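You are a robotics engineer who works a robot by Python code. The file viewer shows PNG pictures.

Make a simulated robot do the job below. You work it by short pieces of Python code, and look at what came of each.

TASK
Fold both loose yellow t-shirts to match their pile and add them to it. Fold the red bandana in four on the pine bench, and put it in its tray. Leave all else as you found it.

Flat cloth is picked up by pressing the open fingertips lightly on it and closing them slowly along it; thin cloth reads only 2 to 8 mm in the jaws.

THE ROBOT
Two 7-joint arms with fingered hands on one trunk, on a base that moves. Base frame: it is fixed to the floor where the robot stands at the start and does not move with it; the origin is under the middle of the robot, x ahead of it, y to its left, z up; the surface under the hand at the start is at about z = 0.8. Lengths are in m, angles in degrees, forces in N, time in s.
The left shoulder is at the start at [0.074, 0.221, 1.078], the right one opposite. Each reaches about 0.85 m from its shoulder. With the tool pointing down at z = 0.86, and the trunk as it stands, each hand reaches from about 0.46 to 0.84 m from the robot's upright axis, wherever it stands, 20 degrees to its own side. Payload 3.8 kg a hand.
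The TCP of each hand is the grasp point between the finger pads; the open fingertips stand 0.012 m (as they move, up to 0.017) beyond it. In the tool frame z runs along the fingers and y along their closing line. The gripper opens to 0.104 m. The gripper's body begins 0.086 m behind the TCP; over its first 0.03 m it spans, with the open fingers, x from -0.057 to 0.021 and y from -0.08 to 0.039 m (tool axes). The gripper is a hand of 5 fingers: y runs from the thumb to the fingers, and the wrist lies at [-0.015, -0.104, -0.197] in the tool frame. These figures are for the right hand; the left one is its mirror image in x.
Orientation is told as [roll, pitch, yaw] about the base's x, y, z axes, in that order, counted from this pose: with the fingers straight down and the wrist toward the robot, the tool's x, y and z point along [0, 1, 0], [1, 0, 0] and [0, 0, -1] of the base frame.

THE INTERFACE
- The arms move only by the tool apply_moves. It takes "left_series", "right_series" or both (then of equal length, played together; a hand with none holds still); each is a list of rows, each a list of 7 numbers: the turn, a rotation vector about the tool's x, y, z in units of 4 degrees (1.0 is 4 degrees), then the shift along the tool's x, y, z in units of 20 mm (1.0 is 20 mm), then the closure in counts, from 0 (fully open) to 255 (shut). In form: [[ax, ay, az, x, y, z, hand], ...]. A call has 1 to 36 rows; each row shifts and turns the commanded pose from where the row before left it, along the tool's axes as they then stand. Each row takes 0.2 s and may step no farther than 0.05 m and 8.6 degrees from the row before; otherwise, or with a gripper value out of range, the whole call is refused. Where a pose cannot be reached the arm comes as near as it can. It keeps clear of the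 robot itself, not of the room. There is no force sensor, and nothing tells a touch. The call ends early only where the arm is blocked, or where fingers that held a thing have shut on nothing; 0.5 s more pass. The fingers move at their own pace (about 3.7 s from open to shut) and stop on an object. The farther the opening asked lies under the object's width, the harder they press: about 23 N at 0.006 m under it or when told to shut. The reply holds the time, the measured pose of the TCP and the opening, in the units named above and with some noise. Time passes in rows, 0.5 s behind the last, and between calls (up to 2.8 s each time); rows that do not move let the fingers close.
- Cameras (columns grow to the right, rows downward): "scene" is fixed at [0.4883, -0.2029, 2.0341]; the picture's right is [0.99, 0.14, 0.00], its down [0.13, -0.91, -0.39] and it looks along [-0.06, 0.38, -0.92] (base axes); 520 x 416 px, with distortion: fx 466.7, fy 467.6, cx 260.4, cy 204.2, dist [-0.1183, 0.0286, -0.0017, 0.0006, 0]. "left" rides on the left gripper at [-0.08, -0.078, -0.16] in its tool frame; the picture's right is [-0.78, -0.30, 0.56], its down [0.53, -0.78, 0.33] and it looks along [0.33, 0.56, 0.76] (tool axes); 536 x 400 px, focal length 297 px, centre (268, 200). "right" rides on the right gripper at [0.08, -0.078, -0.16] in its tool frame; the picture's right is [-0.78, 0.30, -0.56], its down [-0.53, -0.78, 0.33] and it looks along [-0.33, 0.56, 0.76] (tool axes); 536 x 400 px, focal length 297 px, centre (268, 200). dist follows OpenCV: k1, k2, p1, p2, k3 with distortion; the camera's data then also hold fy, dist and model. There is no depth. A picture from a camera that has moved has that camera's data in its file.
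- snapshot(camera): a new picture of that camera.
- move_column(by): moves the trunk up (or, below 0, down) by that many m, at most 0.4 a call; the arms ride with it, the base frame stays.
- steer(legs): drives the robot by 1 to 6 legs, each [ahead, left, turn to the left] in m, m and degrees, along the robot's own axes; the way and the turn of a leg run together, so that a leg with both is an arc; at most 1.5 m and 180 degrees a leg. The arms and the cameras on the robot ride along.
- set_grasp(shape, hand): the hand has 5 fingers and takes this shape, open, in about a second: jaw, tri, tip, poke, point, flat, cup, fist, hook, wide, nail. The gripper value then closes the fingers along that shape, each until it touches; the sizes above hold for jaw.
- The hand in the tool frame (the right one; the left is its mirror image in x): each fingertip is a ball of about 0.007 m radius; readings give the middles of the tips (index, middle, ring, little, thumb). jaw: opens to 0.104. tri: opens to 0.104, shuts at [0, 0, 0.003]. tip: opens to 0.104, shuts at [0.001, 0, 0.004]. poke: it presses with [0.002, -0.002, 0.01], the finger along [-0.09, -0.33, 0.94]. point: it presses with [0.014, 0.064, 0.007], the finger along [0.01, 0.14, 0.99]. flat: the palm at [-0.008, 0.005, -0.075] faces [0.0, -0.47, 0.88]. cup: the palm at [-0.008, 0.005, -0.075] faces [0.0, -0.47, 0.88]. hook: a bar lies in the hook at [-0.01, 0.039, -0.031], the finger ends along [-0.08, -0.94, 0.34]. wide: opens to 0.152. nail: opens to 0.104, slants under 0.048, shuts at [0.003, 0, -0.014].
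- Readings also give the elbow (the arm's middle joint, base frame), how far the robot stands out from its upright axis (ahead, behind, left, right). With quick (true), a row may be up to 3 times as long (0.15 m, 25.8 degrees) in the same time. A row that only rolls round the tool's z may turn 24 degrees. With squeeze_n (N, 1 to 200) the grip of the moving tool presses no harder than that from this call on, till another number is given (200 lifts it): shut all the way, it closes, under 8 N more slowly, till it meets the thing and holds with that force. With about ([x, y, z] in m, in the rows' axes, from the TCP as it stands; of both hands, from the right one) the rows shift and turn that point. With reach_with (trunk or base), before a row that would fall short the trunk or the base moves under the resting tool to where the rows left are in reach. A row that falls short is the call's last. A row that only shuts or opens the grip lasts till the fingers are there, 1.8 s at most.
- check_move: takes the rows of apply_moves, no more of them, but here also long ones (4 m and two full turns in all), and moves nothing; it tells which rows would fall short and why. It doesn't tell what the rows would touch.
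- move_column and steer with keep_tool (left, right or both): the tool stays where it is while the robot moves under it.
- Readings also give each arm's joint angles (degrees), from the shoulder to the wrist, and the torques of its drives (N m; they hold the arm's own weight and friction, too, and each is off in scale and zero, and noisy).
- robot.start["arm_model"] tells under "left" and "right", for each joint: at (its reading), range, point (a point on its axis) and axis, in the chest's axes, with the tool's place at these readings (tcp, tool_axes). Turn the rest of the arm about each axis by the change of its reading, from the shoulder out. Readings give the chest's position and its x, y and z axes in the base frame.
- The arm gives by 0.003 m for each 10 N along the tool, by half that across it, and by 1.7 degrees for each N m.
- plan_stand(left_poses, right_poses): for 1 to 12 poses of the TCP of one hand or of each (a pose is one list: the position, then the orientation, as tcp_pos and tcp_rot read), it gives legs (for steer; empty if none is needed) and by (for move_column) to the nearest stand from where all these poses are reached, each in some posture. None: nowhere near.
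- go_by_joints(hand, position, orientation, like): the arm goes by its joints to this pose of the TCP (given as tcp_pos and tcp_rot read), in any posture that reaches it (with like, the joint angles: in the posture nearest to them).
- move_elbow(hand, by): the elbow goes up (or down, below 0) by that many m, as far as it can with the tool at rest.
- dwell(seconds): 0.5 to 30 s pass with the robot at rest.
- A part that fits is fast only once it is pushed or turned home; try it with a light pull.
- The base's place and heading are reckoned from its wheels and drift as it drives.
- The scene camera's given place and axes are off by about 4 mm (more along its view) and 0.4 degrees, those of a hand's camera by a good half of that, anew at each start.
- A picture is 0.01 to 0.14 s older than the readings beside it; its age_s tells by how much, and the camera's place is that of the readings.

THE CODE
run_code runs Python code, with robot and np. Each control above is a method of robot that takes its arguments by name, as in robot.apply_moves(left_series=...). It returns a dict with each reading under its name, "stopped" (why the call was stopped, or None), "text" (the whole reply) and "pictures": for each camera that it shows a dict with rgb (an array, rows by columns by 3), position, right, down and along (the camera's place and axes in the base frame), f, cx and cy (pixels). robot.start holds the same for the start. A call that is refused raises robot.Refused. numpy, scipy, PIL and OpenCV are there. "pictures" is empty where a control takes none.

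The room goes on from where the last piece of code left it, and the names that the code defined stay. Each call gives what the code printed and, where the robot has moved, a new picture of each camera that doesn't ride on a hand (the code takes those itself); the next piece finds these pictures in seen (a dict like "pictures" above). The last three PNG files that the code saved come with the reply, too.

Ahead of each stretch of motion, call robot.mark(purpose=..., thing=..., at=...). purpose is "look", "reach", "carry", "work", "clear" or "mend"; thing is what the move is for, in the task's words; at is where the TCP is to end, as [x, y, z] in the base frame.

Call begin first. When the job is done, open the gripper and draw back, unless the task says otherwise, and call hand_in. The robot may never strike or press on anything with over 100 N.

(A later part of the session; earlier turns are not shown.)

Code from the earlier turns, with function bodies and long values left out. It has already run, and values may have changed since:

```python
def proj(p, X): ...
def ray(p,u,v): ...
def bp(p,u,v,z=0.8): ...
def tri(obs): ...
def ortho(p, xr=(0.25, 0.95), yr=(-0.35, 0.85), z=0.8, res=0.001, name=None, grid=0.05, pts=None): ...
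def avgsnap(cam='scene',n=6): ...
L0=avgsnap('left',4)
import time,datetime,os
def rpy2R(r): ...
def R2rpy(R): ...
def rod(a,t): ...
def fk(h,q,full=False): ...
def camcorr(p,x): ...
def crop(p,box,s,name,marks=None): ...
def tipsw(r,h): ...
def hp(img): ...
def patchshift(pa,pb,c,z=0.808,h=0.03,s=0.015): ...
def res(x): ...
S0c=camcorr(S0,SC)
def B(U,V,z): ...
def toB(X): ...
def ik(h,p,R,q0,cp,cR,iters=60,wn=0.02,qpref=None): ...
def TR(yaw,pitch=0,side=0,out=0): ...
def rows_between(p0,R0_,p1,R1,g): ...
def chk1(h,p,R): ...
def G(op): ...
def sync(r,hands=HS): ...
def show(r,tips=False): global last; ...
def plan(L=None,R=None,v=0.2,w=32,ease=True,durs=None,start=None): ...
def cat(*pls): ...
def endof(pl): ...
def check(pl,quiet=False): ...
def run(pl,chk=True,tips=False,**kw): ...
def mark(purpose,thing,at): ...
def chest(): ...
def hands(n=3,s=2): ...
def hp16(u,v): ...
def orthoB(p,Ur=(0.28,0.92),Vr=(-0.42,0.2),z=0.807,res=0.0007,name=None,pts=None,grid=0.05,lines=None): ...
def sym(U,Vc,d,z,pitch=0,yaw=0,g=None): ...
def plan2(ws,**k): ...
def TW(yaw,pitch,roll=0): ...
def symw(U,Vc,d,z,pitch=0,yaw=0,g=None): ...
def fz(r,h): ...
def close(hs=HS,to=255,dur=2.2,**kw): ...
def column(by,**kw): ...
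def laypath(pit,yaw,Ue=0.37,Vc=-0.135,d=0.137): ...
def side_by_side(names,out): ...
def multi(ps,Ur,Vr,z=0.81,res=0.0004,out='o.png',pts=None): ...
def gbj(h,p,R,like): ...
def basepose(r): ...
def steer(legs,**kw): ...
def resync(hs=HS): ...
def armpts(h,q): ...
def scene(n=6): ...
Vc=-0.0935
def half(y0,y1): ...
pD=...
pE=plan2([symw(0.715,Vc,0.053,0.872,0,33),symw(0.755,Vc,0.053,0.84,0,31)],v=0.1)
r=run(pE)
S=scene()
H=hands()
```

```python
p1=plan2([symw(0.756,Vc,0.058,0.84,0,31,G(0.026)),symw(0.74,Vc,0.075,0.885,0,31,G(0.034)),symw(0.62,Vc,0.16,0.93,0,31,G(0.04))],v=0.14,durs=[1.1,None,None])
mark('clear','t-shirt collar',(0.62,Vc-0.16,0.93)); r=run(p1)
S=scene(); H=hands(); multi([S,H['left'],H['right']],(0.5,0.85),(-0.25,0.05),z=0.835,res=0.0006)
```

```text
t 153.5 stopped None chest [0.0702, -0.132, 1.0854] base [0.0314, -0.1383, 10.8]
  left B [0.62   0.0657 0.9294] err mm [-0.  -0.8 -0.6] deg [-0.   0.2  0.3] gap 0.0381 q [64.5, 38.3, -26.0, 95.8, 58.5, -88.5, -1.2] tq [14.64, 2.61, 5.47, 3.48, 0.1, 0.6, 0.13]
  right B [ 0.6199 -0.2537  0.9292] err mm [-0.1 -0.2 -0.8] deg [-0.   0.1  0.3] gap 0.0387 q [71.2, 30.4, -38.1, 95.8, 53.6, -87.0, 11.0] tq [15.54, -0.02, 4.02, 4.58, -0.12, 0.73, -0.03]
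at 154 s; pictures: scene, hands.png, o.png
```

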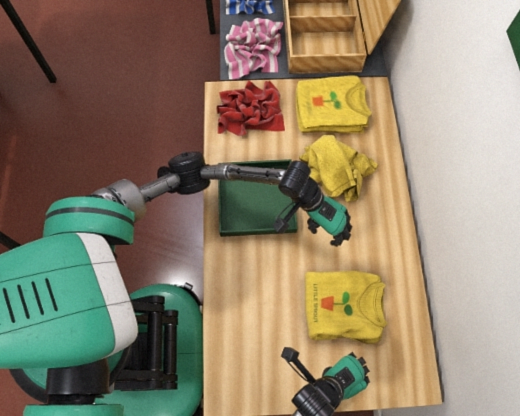

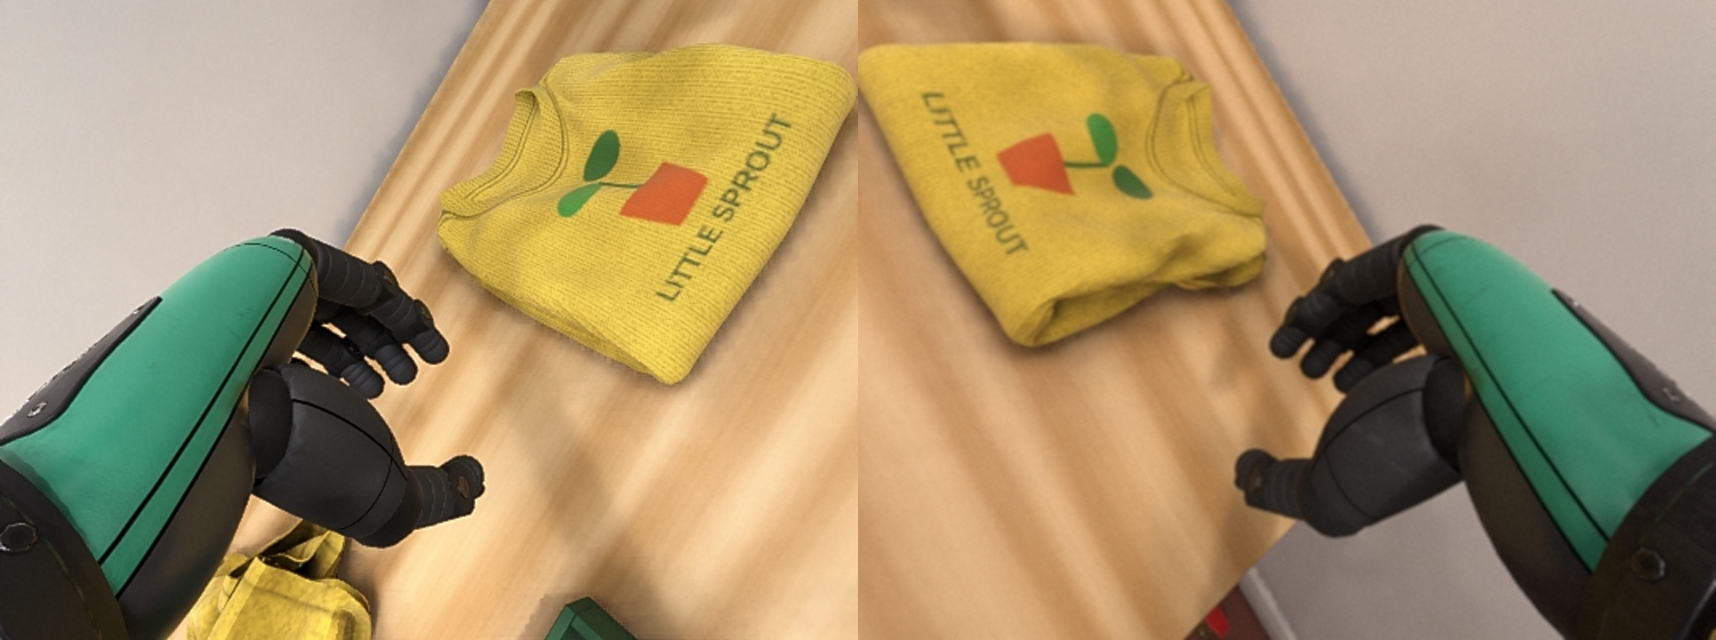

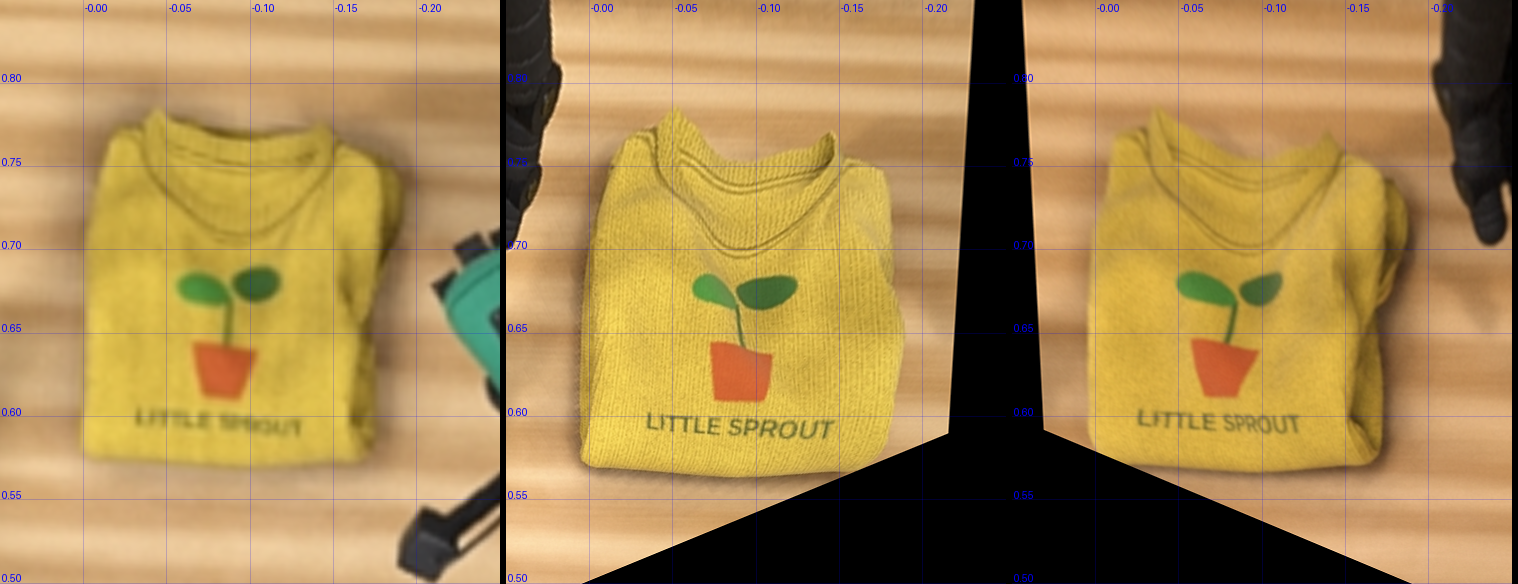

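```python
Vc=-0.088
mark('reach','folded t-shirt',(0.589,Vc-0.062,0.815))
pA=plan2([symw(0.589,Vc,0.075,0.875,8,30,G(0.05)),symw(0.589,Vc,0.063,0.8155,8,30)],v=0.12,durs=[None,0.8])
pB=plan2([symw(0.589,Vc,0.063,0.8135,3,30,255)],durs=[2.2],ease=False,start=endof(pA))
pC=plan2([symw(0.60,Vc,0.064,0.90,0,30)],v=0.1,start=endof(pB))
check(cat(pA,pB,pC))
r=run(cat(pA,pB),tips=True); H=hands(); os.replace('hands.png','hands_a.png')
mark('carry','folded t-shirt',(0.62,0.47,0.85)); r=run(pC,tips=True); H=hands()
```

```text
check 30 rows: every row is in reach
t 158.7 stopped None chest [0.0679, -0.1327, 1.0866] base [0.0314, -0.1383, 10.8]
  left B [ 0.5897 -0.0279  0.8188] err mm [ 0.7 -2.9  5.3] deg [-0.8  0.2  0.1] gap 0.0108 q [48.6, 33.9, -33.4, 106.1, 42.8, -74.6, 10.2] tq [8.38, 4.68, 2.98, 1.62, -0.32, -1.09, -0.05]
     tips [[-0.0058, 0.0143, 0.0044], [0.011, 0.0129, 0.0025], [0.0268, 0.0084, 0.0007], [0.0429, 0.0097, -0.0122], [-0.0008, -0.0052, -0.0008]]
  right B [ 0.5904 -0.1487  0.8195] err mm [1.4 2.3 6. ] deg [-1.3  0.2  0.1] gap 0.0169 q [59.4, 23.4, -49.0, 100.2, 35.5, -74.1, 23.3] tq [8.43, 1.23, 0.14, 1.98, 0.05, -1.43, -0.19]
     tips [[0.0054, 0.0177, 0.0034], [-0.0114, 0.017, 0.0033], [-0.0277, 0.0112, 0.0006], [-0.0414, 0.0136, -0.0119], [0.0022, -0.0022, -0.001]]
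t 160.7 stopped None chest [0.0697, -0.1322, 1.0865] base [0.0314, -0.1383, 10.8]
  left B [ 0.6003 -0.0253  0.8995] err mm [ 0.3 -1.3 -0.5] deg [-0.2  0.1  0.3] gap 0.0066 q [61.4, 30.4, -32.2, 102.4, 48.4, -88.0, 10.2] tq [13.73, 1.32, 5.84, 3.99, -0.27, 0.7, 0.15]
     tips [[-0.0053, 0.0135, 0.0046], [0.0115, 0.0106, 0.0043], [0.0277, 0.0061, 0.001], [0.042, 0.0072, -0.0121], [-0.0004, -0.0043, 0.0012]]
  right B [ 0.6006 -0.1515  0.8998] err mm [ 0.6  0.5 -0.2] deg [-0.3 -0.   0.2] gap 0.0117 q [70.7, 19.8, -46.4, 96.2, 43.3, -85.9, 22.2] tq [14.84, -1.26, 4.23, 5.35, -0.48, 0.74, -0.02]
     tips [[0.0048, 0.0163, 0.0039], [-0.0119, 0.0147, 0.0044], [-0.0267, 0.0082, 0.0003], [-0.0427, 0.0115, -0.0133], [0.0021, -0.0028, -0.0004]]
at 161 s; pictures: scene, hands_a.png, hands.png
```

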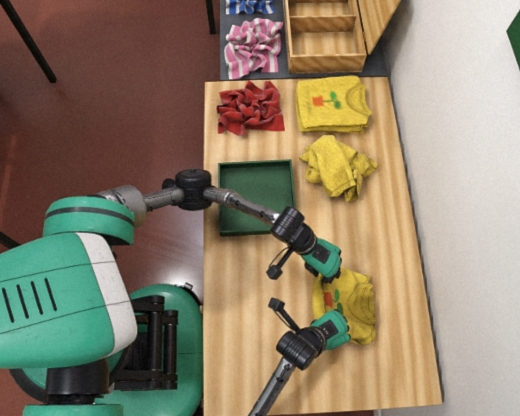

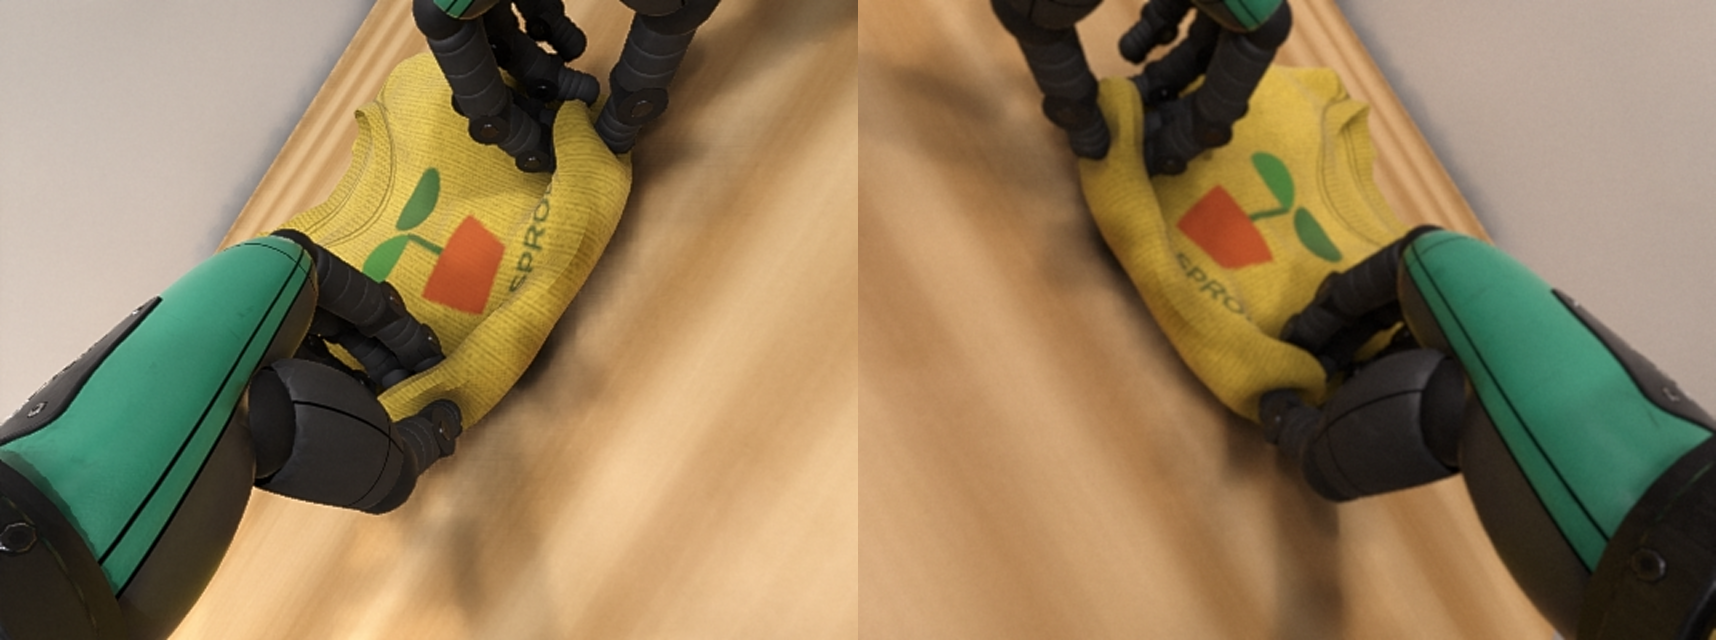

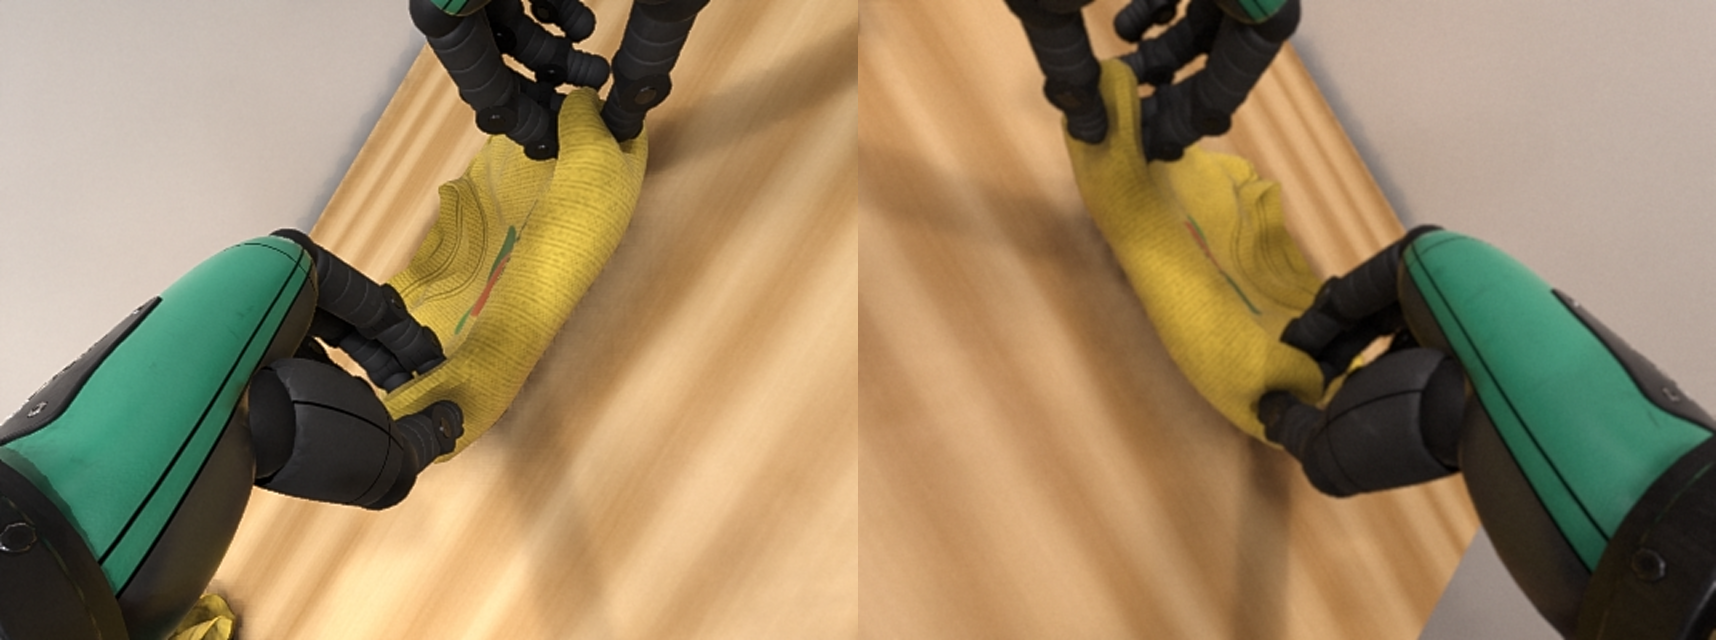

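```python
def symr(U,Vc,d,z,pitch=0,yaw=0,g=None):
    return ((U,Vc+d,z),TR(-yaw,pitch),g),((U,Vc-d,z),TR(yaw,pitch),g)
mark('carry','folded t-shirt',(0.62,0.47,0.85))
r=run(plan2([symr(0.645,Vc,0.064,1.0,8,30),symr(0.66,Vc,0.064,1.115,15,30)],v=0.14),tips=True)
S=scene(); crop(S,(260,200,460,400),5,'c.png'); H=hands()
```

```text
t 163.8 stopped None chest [0.0698, -0.1321, 1.0865] base [0.0314, -0.1383, 10.8]
  left B [ 0.6599 -0.0259  1.115 ] err mm [-0.1 -1.9  0. ] deg [0.  0.1 0.1] gap 0.0059 q [89.0, 21.9, -30.1, 86.6, 47.4, -93.0, 3.9] tq [15.7, 0.6, 4.96, 3.3, -0.23, 0.8, 0.21]
     tips [[-0.006, 0.013, 0.0043], [0.0115, 0.0106, 0.0043], [0.0277, 0.0061, 0.001], [0.0419, 0.0058, -0.0127], [-0.0027, -0.0049, 0.0005]]
  right B [ 0.6601 -0.1523  1.1143] err mm [ 0.1 -0.3 -0.7] deg [-0.   0.2  0.1] gap 0.0101 q [94.9, 11.2, -40.2, 80.2, 43.5, -89.5, 13.5] tq [16.6, -0.66, 3.36, 4.41, -0.59, 0.94, 0.03]
     tips [[0.0043, 0.016, 0.0044], [-0.0119, 0.0147, 0.0044], [-0.0267, 0.0082, -0.0002], [-0.043, 0.0095, -0.0118], [0.0015, -0.0026, -0.0009]]
at 166 s; pictures: scene, c.png, hands.png
```

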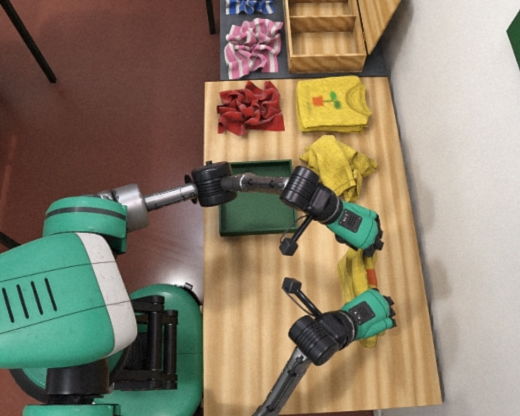

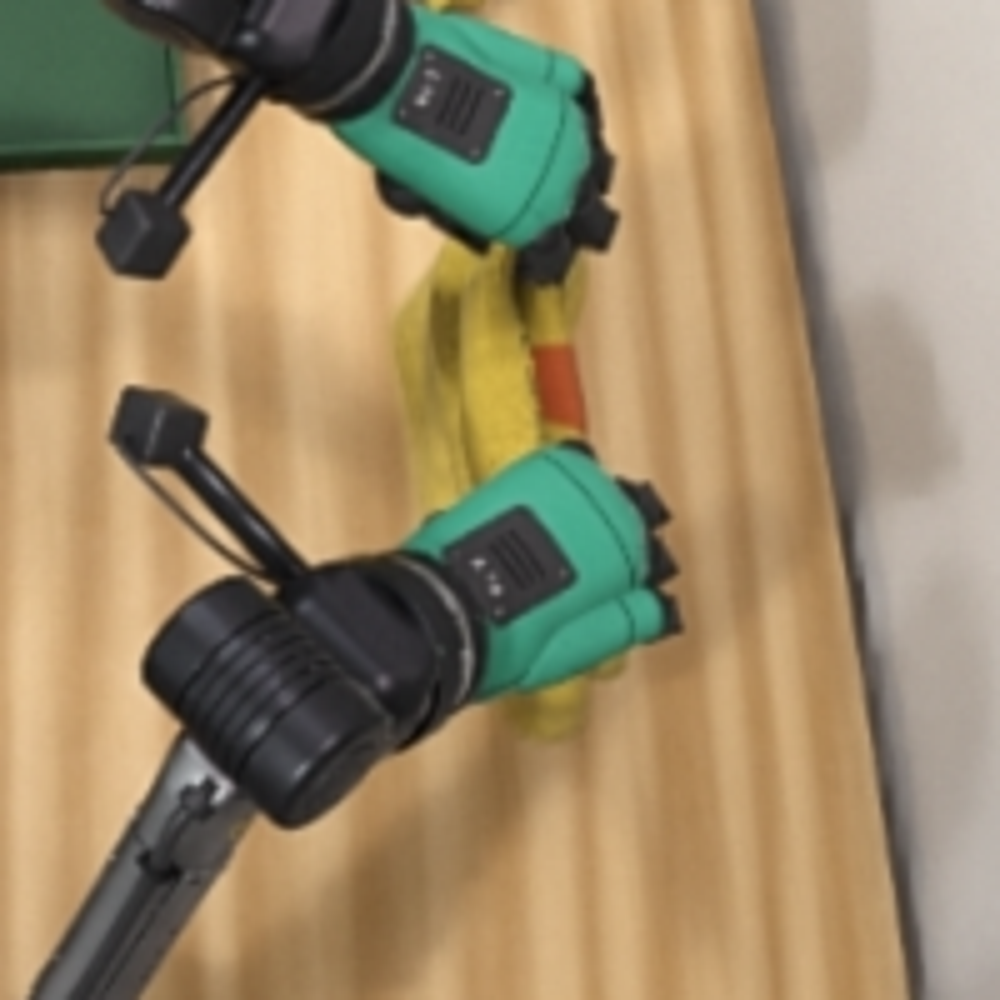

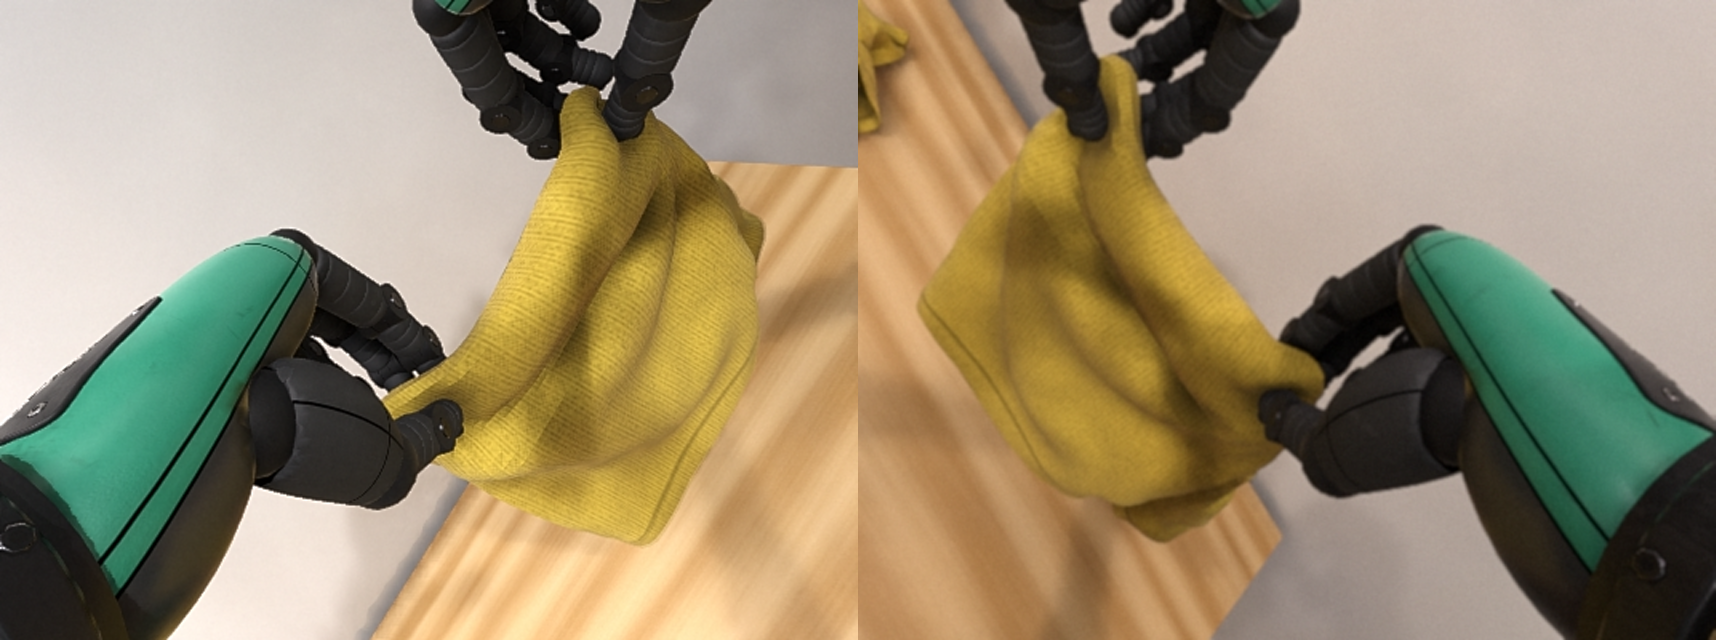

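```python
def triH(a,b,H_=None):
    H_=H_ or H
    X,e=tri([(H_['left'],(a[0]+.5)/1.6-.5,(a[1]+.5)/1.6-.5),(H_['right'],(b[0]-858+.5)/1.6-.5,(b[1]+.5)/1.6-.5)]); return np.round(toB(X),3),e
print(triH((650,545),(919,303))); print(triH((765,230),(1162,540))); print(triH((757,330),(1090,497)))
print('crumpled top',np.round(toB(tri([(S0c,333,160),(L0,600/2,240/2)])[0]),3))
multi([S],(0.5,0.9),(0.3,0.85),z=0.836,res=0.0006)
```

```text
(array([ 0.634, -0.011,  0.958]), [array([-1.4, -1.1]), array([-1.7,  0.6])])
(array([ 0.66 , -0.191,  0.986]), [array([-4.5, -2.2]), array([-4.3,  2.6])])
(array([ 0.661, -0.152,  0.937]), [array([-6.2, -4. ]), array([-6.7,  3.1])])
crumpled top [0.672 0.312 0.869]
at 166 s; pictures: o.png
```

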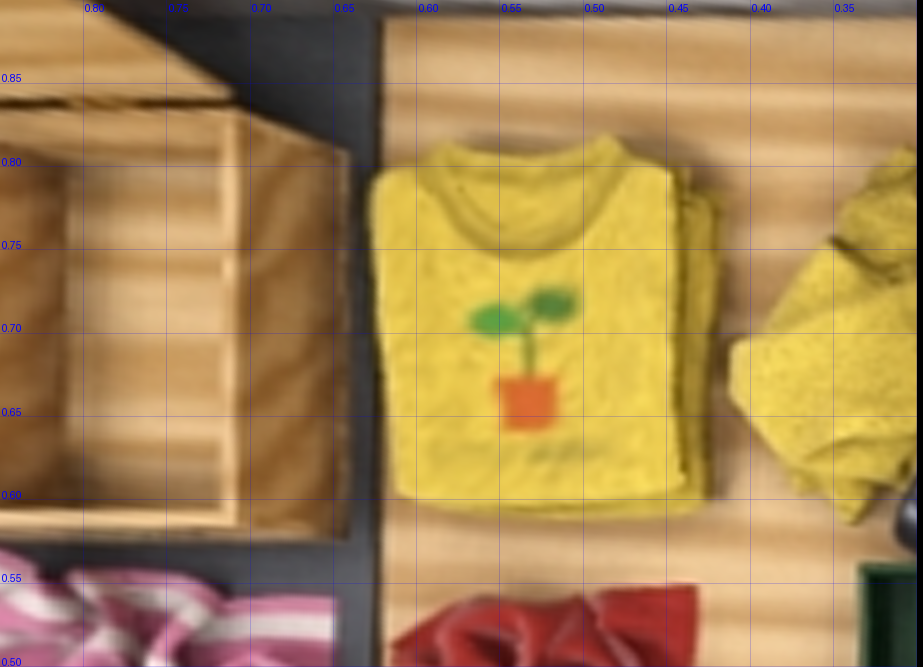

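```python
r=steer([[0,0.62,0]]); resync()
S=scene(); H=hands(); multi([S,H['left'],H['right']],(0.4,0.92),(0.25,0.8),z=0.836,res=0.001)
```

```text
t 169.7 stopped None chest [-0.05, 0.4888, 1.0863] base [-0.0865, 0.4861, 10.7]
  left B [0.6575 0.6077 1.1144] err mm [-3.4 -2.6 -0.6] deg [ 0.1  0.2 -0.1] gap 0.0059 q [88.9, 22.0, -30.0, 86.9, 47.4, -93.0, 3.9] tq [16.09, 0.63, 4.82, 3.15, -0.25, 0.91, 0.16]
  right B [0.6584 0.4809 1.114 ] err mm [-2.4 -1.3 -1. ] deg [-0.1  0.2 -0.1] gap 0.0101 q [94.9, 11.2, -40.2, 80.3, 43.4, -89.4, 13.6] tq [16.63, -0.85, 3.41, 4.1, -0.6, 0.9, 0.0]
base in bench frame [0.0058 0.4937 0.    ] -0.0600000000000005
resync left [-3.5 -2.3 -0.1] vs measured [-0.1  0.3  0.5]
resync right [-2.8 -1.8 -0.4] vs measured [-0.4 -0.5  0.6]
at 171 s; pictures: scene, hands.png, o.png
```

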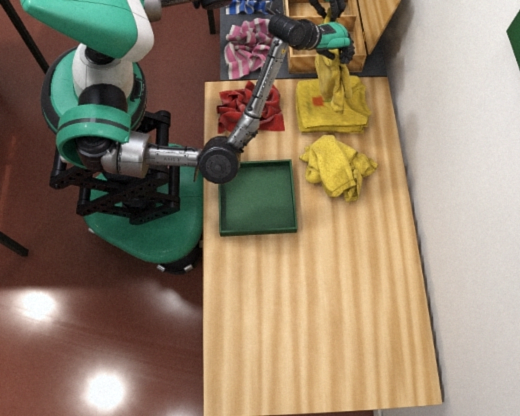

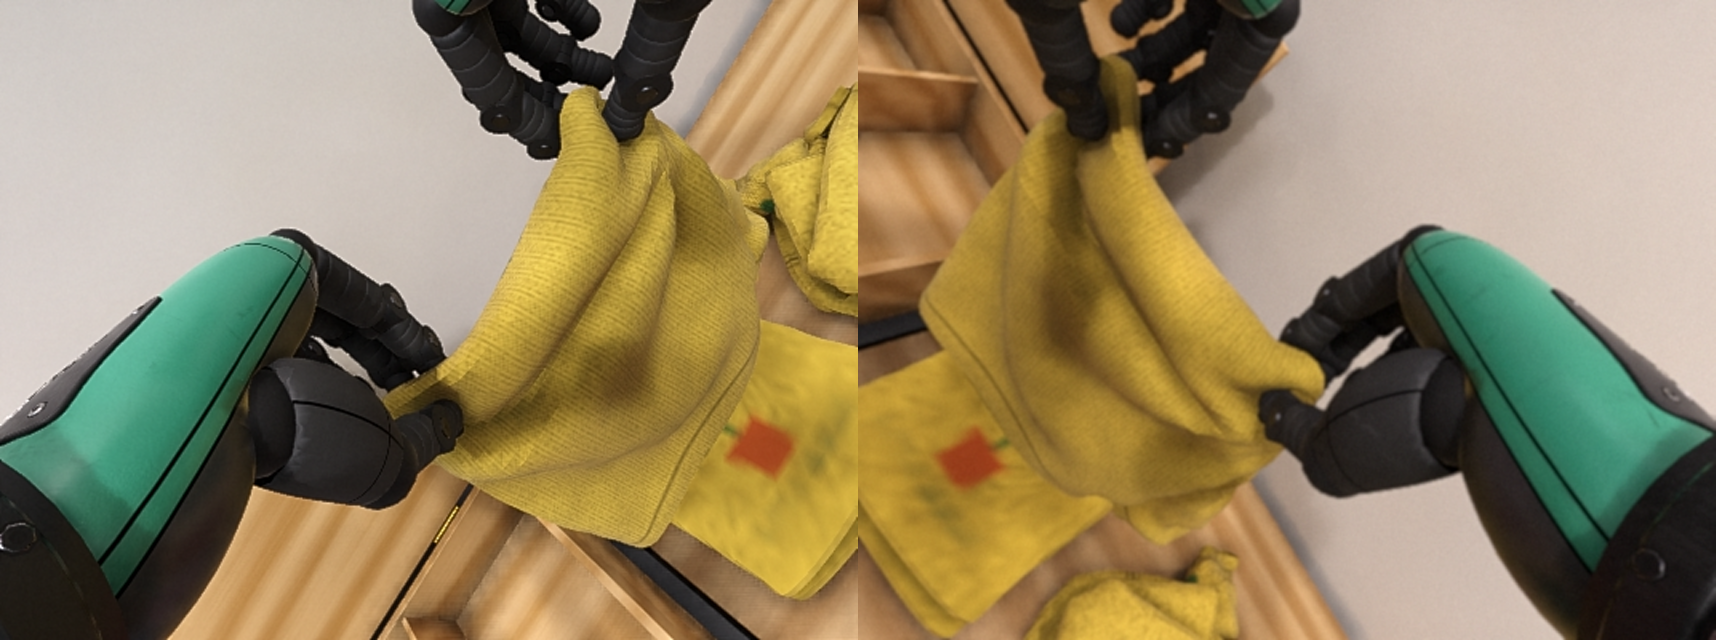

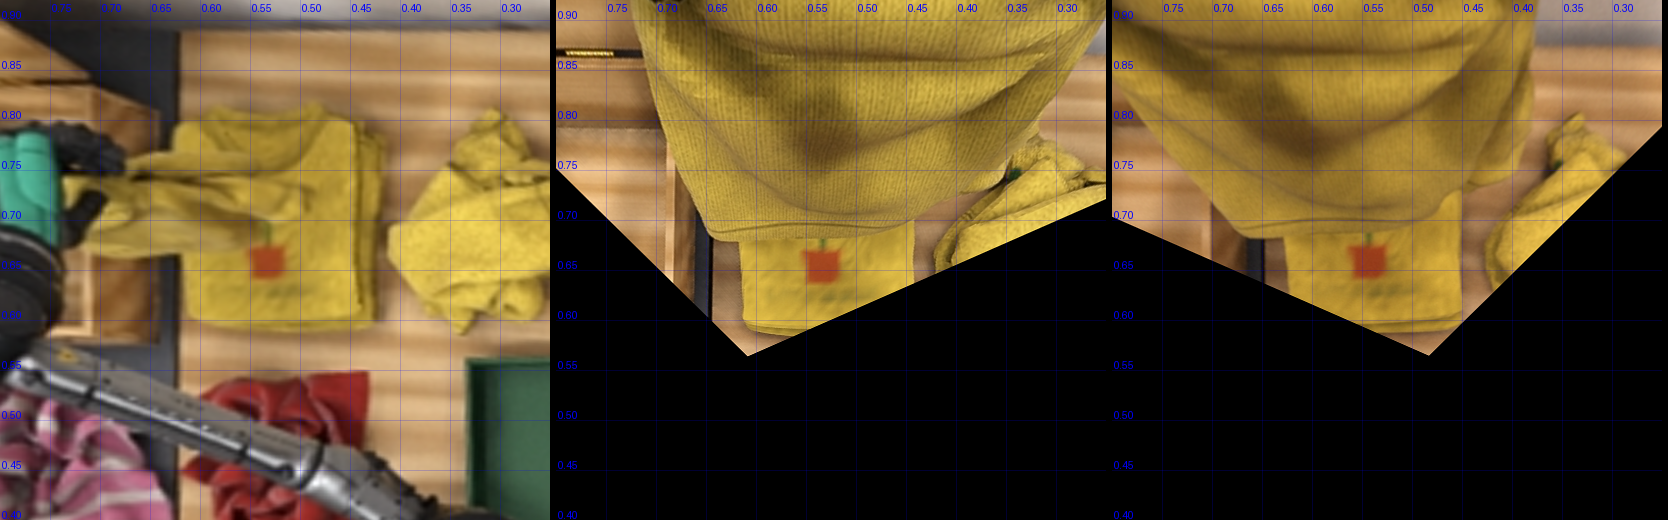

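```python
Vp=0.539
p1=plan2([symr(0.76,Vp,0.068,1.10,25,30),symr(0.79,Vp,0.069,1.055,28,30)],v=0.12)
p2=plan2([symr(0.745,Vp,0.069,1.0,30,30),symr(0.675,Vp,0.069,0.925,33,30),symr(0.617,Vp,0.069,0.86,35,30)],v=0.1,start=endof(p1))
if check(cat(p1,p2)):
    r=run(p1); S=scene(); H=hands(); crop(S,(270,10,400,150),7,'c.png',proj(S,[B(0.81,0.45,0.838),B(0.81,0.62,0.838)]))
```

```text
check 26 rows: every row is in reach
t 173.1 stopped None chest [-0.0499, 0.4883, 1.0865] base [-0.0865, 0.4861, 10.7]
  left B [0.79   0.6068 1.0546] err mm [-0.  -1.2 -0.4] deg [ 0.1 -0.   0.1] gap 0.0057 q [86.3, 16.0, -32.9, 64.7, 39.8, -62.6, -10.0] tq [17.88, 2.37, 4.86, 4.79, -0.57, 1.01, 0.06]
  right B [0.7908 0.4713 1.0549] err mm [ 0.8  1.3 -0.1] deg [-0.   0.1 -0.1] gap 0.0099 q [92.1, 6.6, -42.6, 57.2, 35.7, -58.9, 0.4] tq [18.14, 0.7, 2.92, 5.68, -0.84, 0.96, -0.06]
at 174 s; pictures: scene, hands.png, c.png
```

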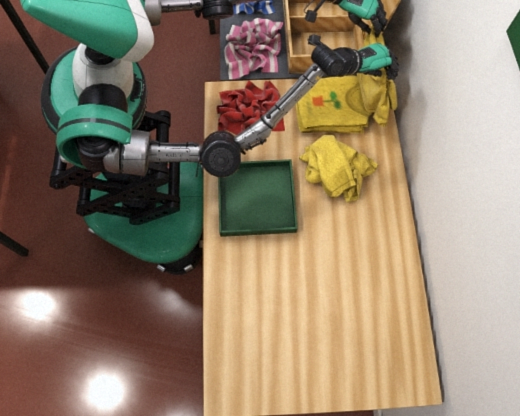

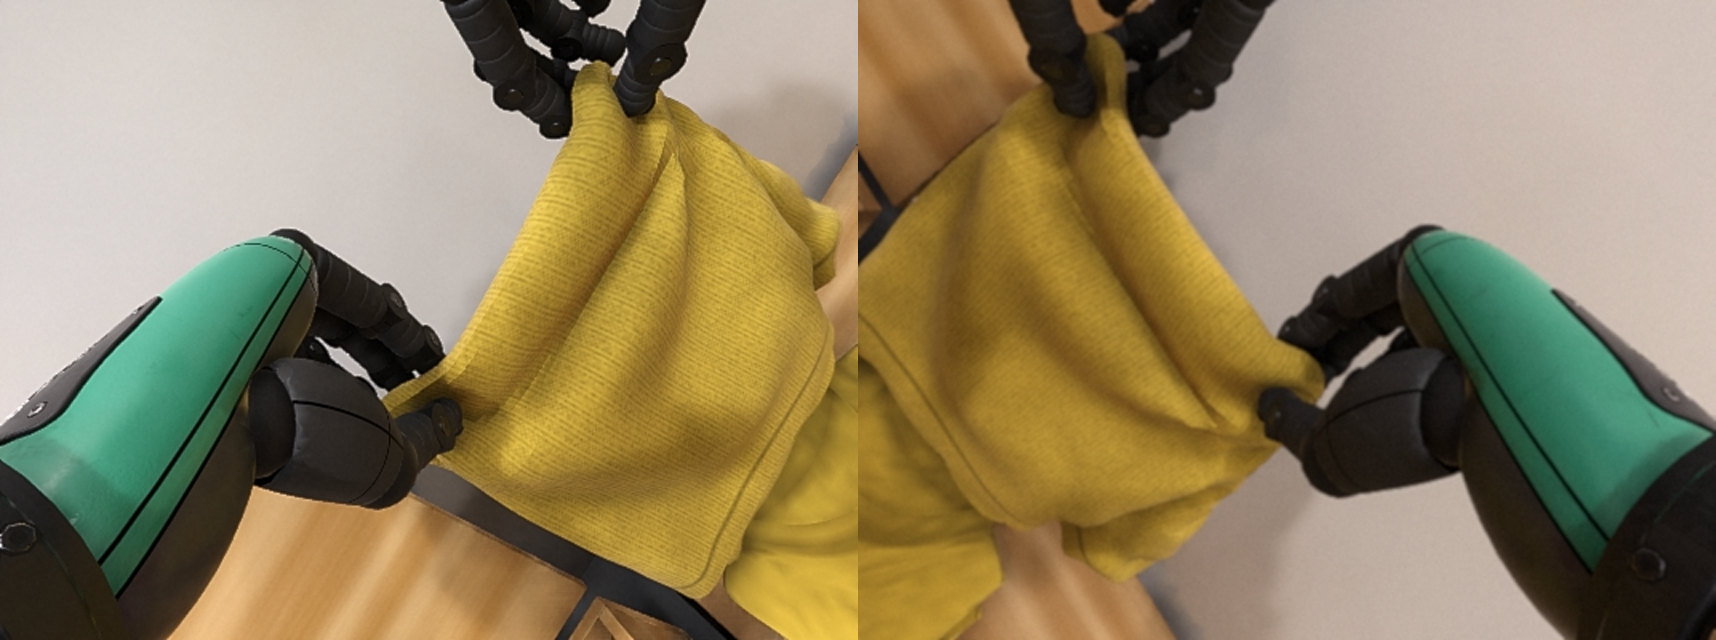

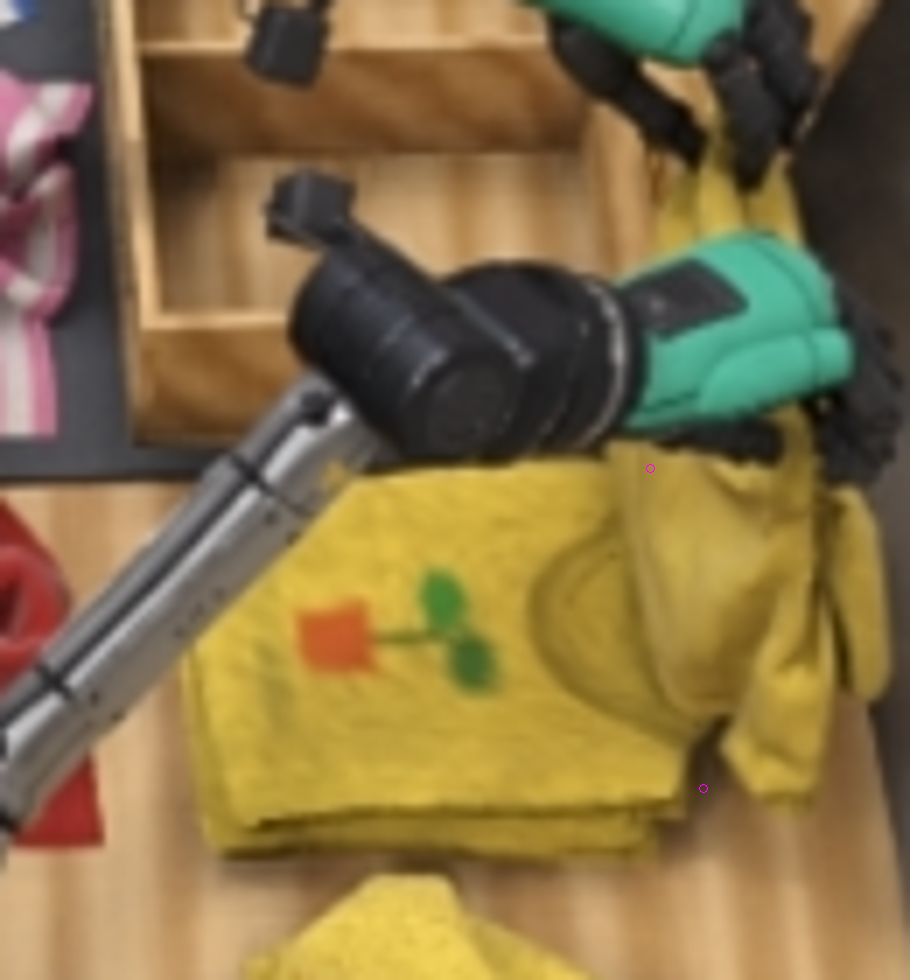

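```python
print(np.round(toB(tri([(S,270+790/7-.5,10+805/7-.5),(H['right'],(1120-858)/1.6,578/1.6)])[0]),3))
p2=plan2([symr(0.765,Vp,0.069,1.005,30,30),symr(0.69,Vp,0.069,0.935,33,30),symr(0.62,Vp,0.069,0.865,35,30)],v=0.1)
r=run(p2); S=scene(); H=hands(); crop(S,(270,30,400,170),7,'c.png')
```

```text
[0.834 0.418 0.874]
t 177.7 stopped None chest [-0.05, 0.4882, 1.0865] base [-0.0865, 0.4861, 10.7]
  left B [0.6199 0.6069 0.8658] err mm [-0.1 -1.1  0.8] deg [-0.1  0.3 -0.4] gap 0.0057 q [36.7, 36.6, -30.8, 117.8, 15.6, -51.2, 13.4] tq [10.51, 3.95, 5.98, 4.92, -0.64, 0.51, 0.15]
  right B [0.6203 0.4713 0.865 ] err mm [0.3 1.3 0. ] deg [-0.1  0.3  0.1] gap 0.0101 q [50.8, 28.5, -49.8, 112.1, 4.1, -57.4, 28.0] tq [11.48, 0.16, 3.64, 6.08, -0.76, 0.32, -0.01]
at 178 s; pictures: scene, hands.png, c.png
```

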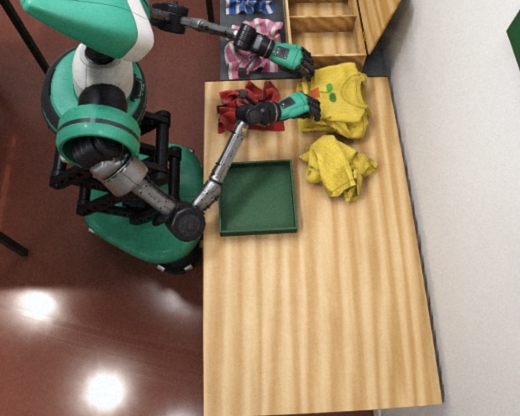

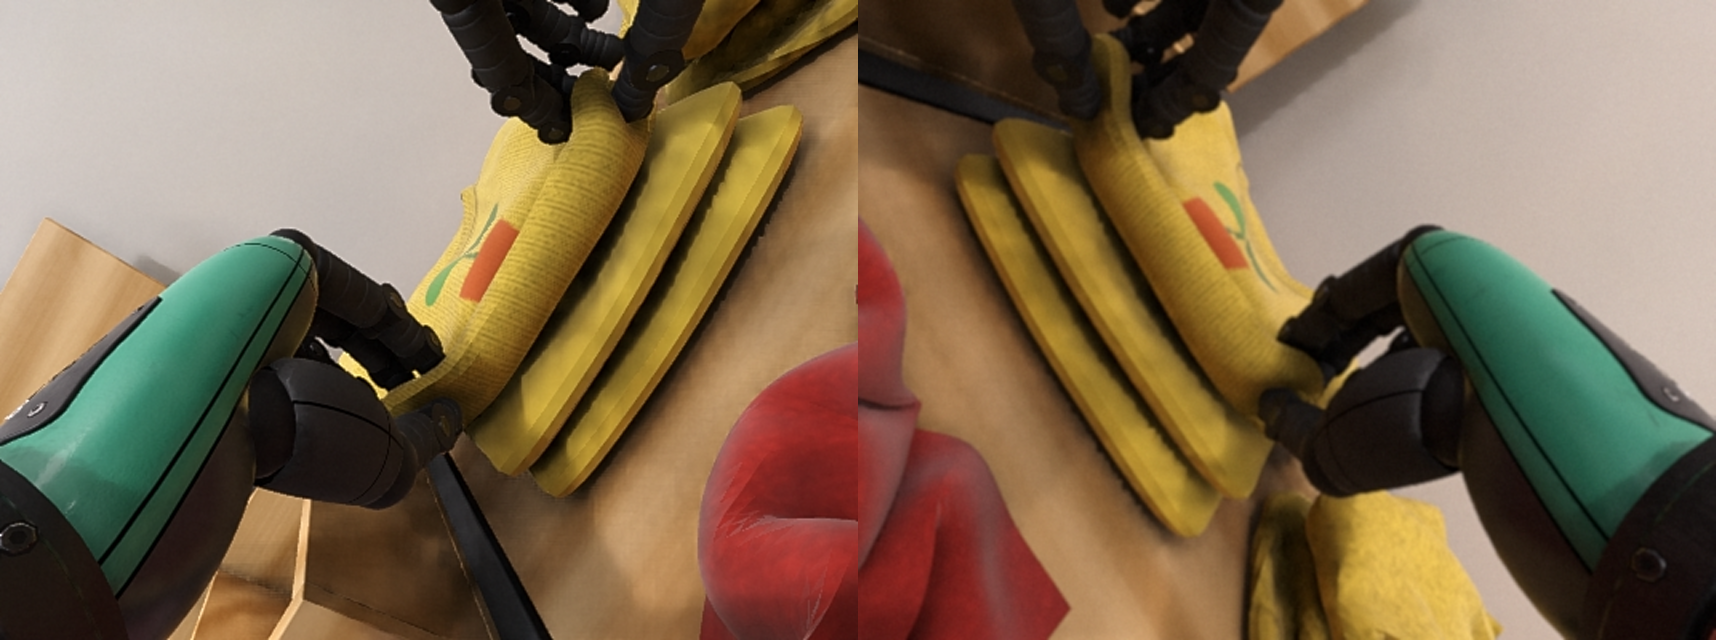

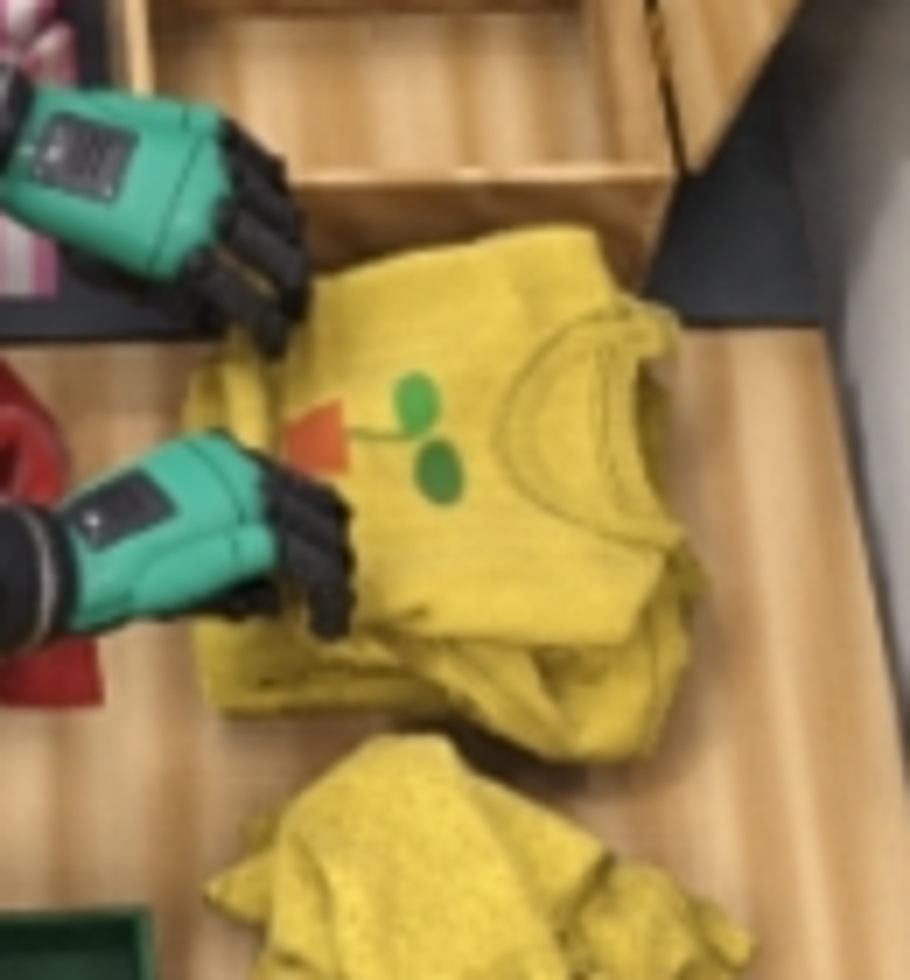

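```python
p1=plan2([symr(0.607,Vp,0.069,0.86,40,30)],v=0.05)
p2=plan2([symr(0.607,Vp,0.069,0.864,40,30,G(0.034)),symr(0.575,Vp,0.072,0.895,35,30,G(0.04))],v=0.1,durs=[1.3,None],start=endof(p1))
p3=plan(L=[((0.58,0.60,0.97),TR(-30,10))],R=[((0.62,0.37,0.97),TR(35,0))],v=0.15,start=endof(p2))
if check(cat(p1,p2,p3)):
    r=run(p1); mark('clear','folded t-shirt',(0.62,0.37,0.97)); r=run(cat(p2,p3))
    S=scene(); H=hands(); multi([S,H['left'],H['right']],(0.55,0.88),(0.36,0.68),z=0.86,res=0.0006)
```

```text
check 24 rows: every row is in reach
t 179.4 stopped None chest [-0.05, 0.4882, 1.0865] base [-0.0865, 0.4861, 10.7]
  left B [0.6073 0.607  0.8605] err mm [ 0.3 -1.   0.5] deg [-0.2  0.2 -0. ] gap 0.0057 q [30.4, 37.3, -29.5, 121.0, 8.1, -45.6, 15.3] tq [9.28, 4.1, 5.4, 5.12, -0.5, 0.52, 0.18]
  right B [0.6072 0.4714 0.8602] err mm [0.2 1.4 0.2] deg [-0.2  0.3  0. ] gap 0.0099 q [45.9, 29.8, -50.3, 115.4, -5.1, -54.3, 31.1] tq [10.72, 0.23, 2.82, 5.47, -0.42, 0.11, -0.06]
t 185.6 stopped None chest [-0.0496, 0.4882, 1.0858] base [-0.0865, 0.4861, 10.7]
  left B [0.5805 0.5997 0.9705] err mm [ 0.5 -0.3  0.5] deg [-0.   0.6 -0.3] gap 0.0383 q [63.0, 29.9, -28.4, 113.3, 43.8, -92.3, 13.2] tq [13.7, 1.57, 5.37, 3.12, -0.22, 0.78, 0.14]
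  right B [0.6205 0.3703 0.9687] err mm [ 0.5  0.3 -1.3] deg [-0.3  0.3 -0. ] gap 0.0392 q [75.4, 29.6, -35.3, 92.7, 58.2, -90.3, 5.3] tq [15.19, 0.87, 3.89, 4.86, -0.14, 0.85, 0.01]
at 186 s; pictures: scene, hands.png, o.png
```

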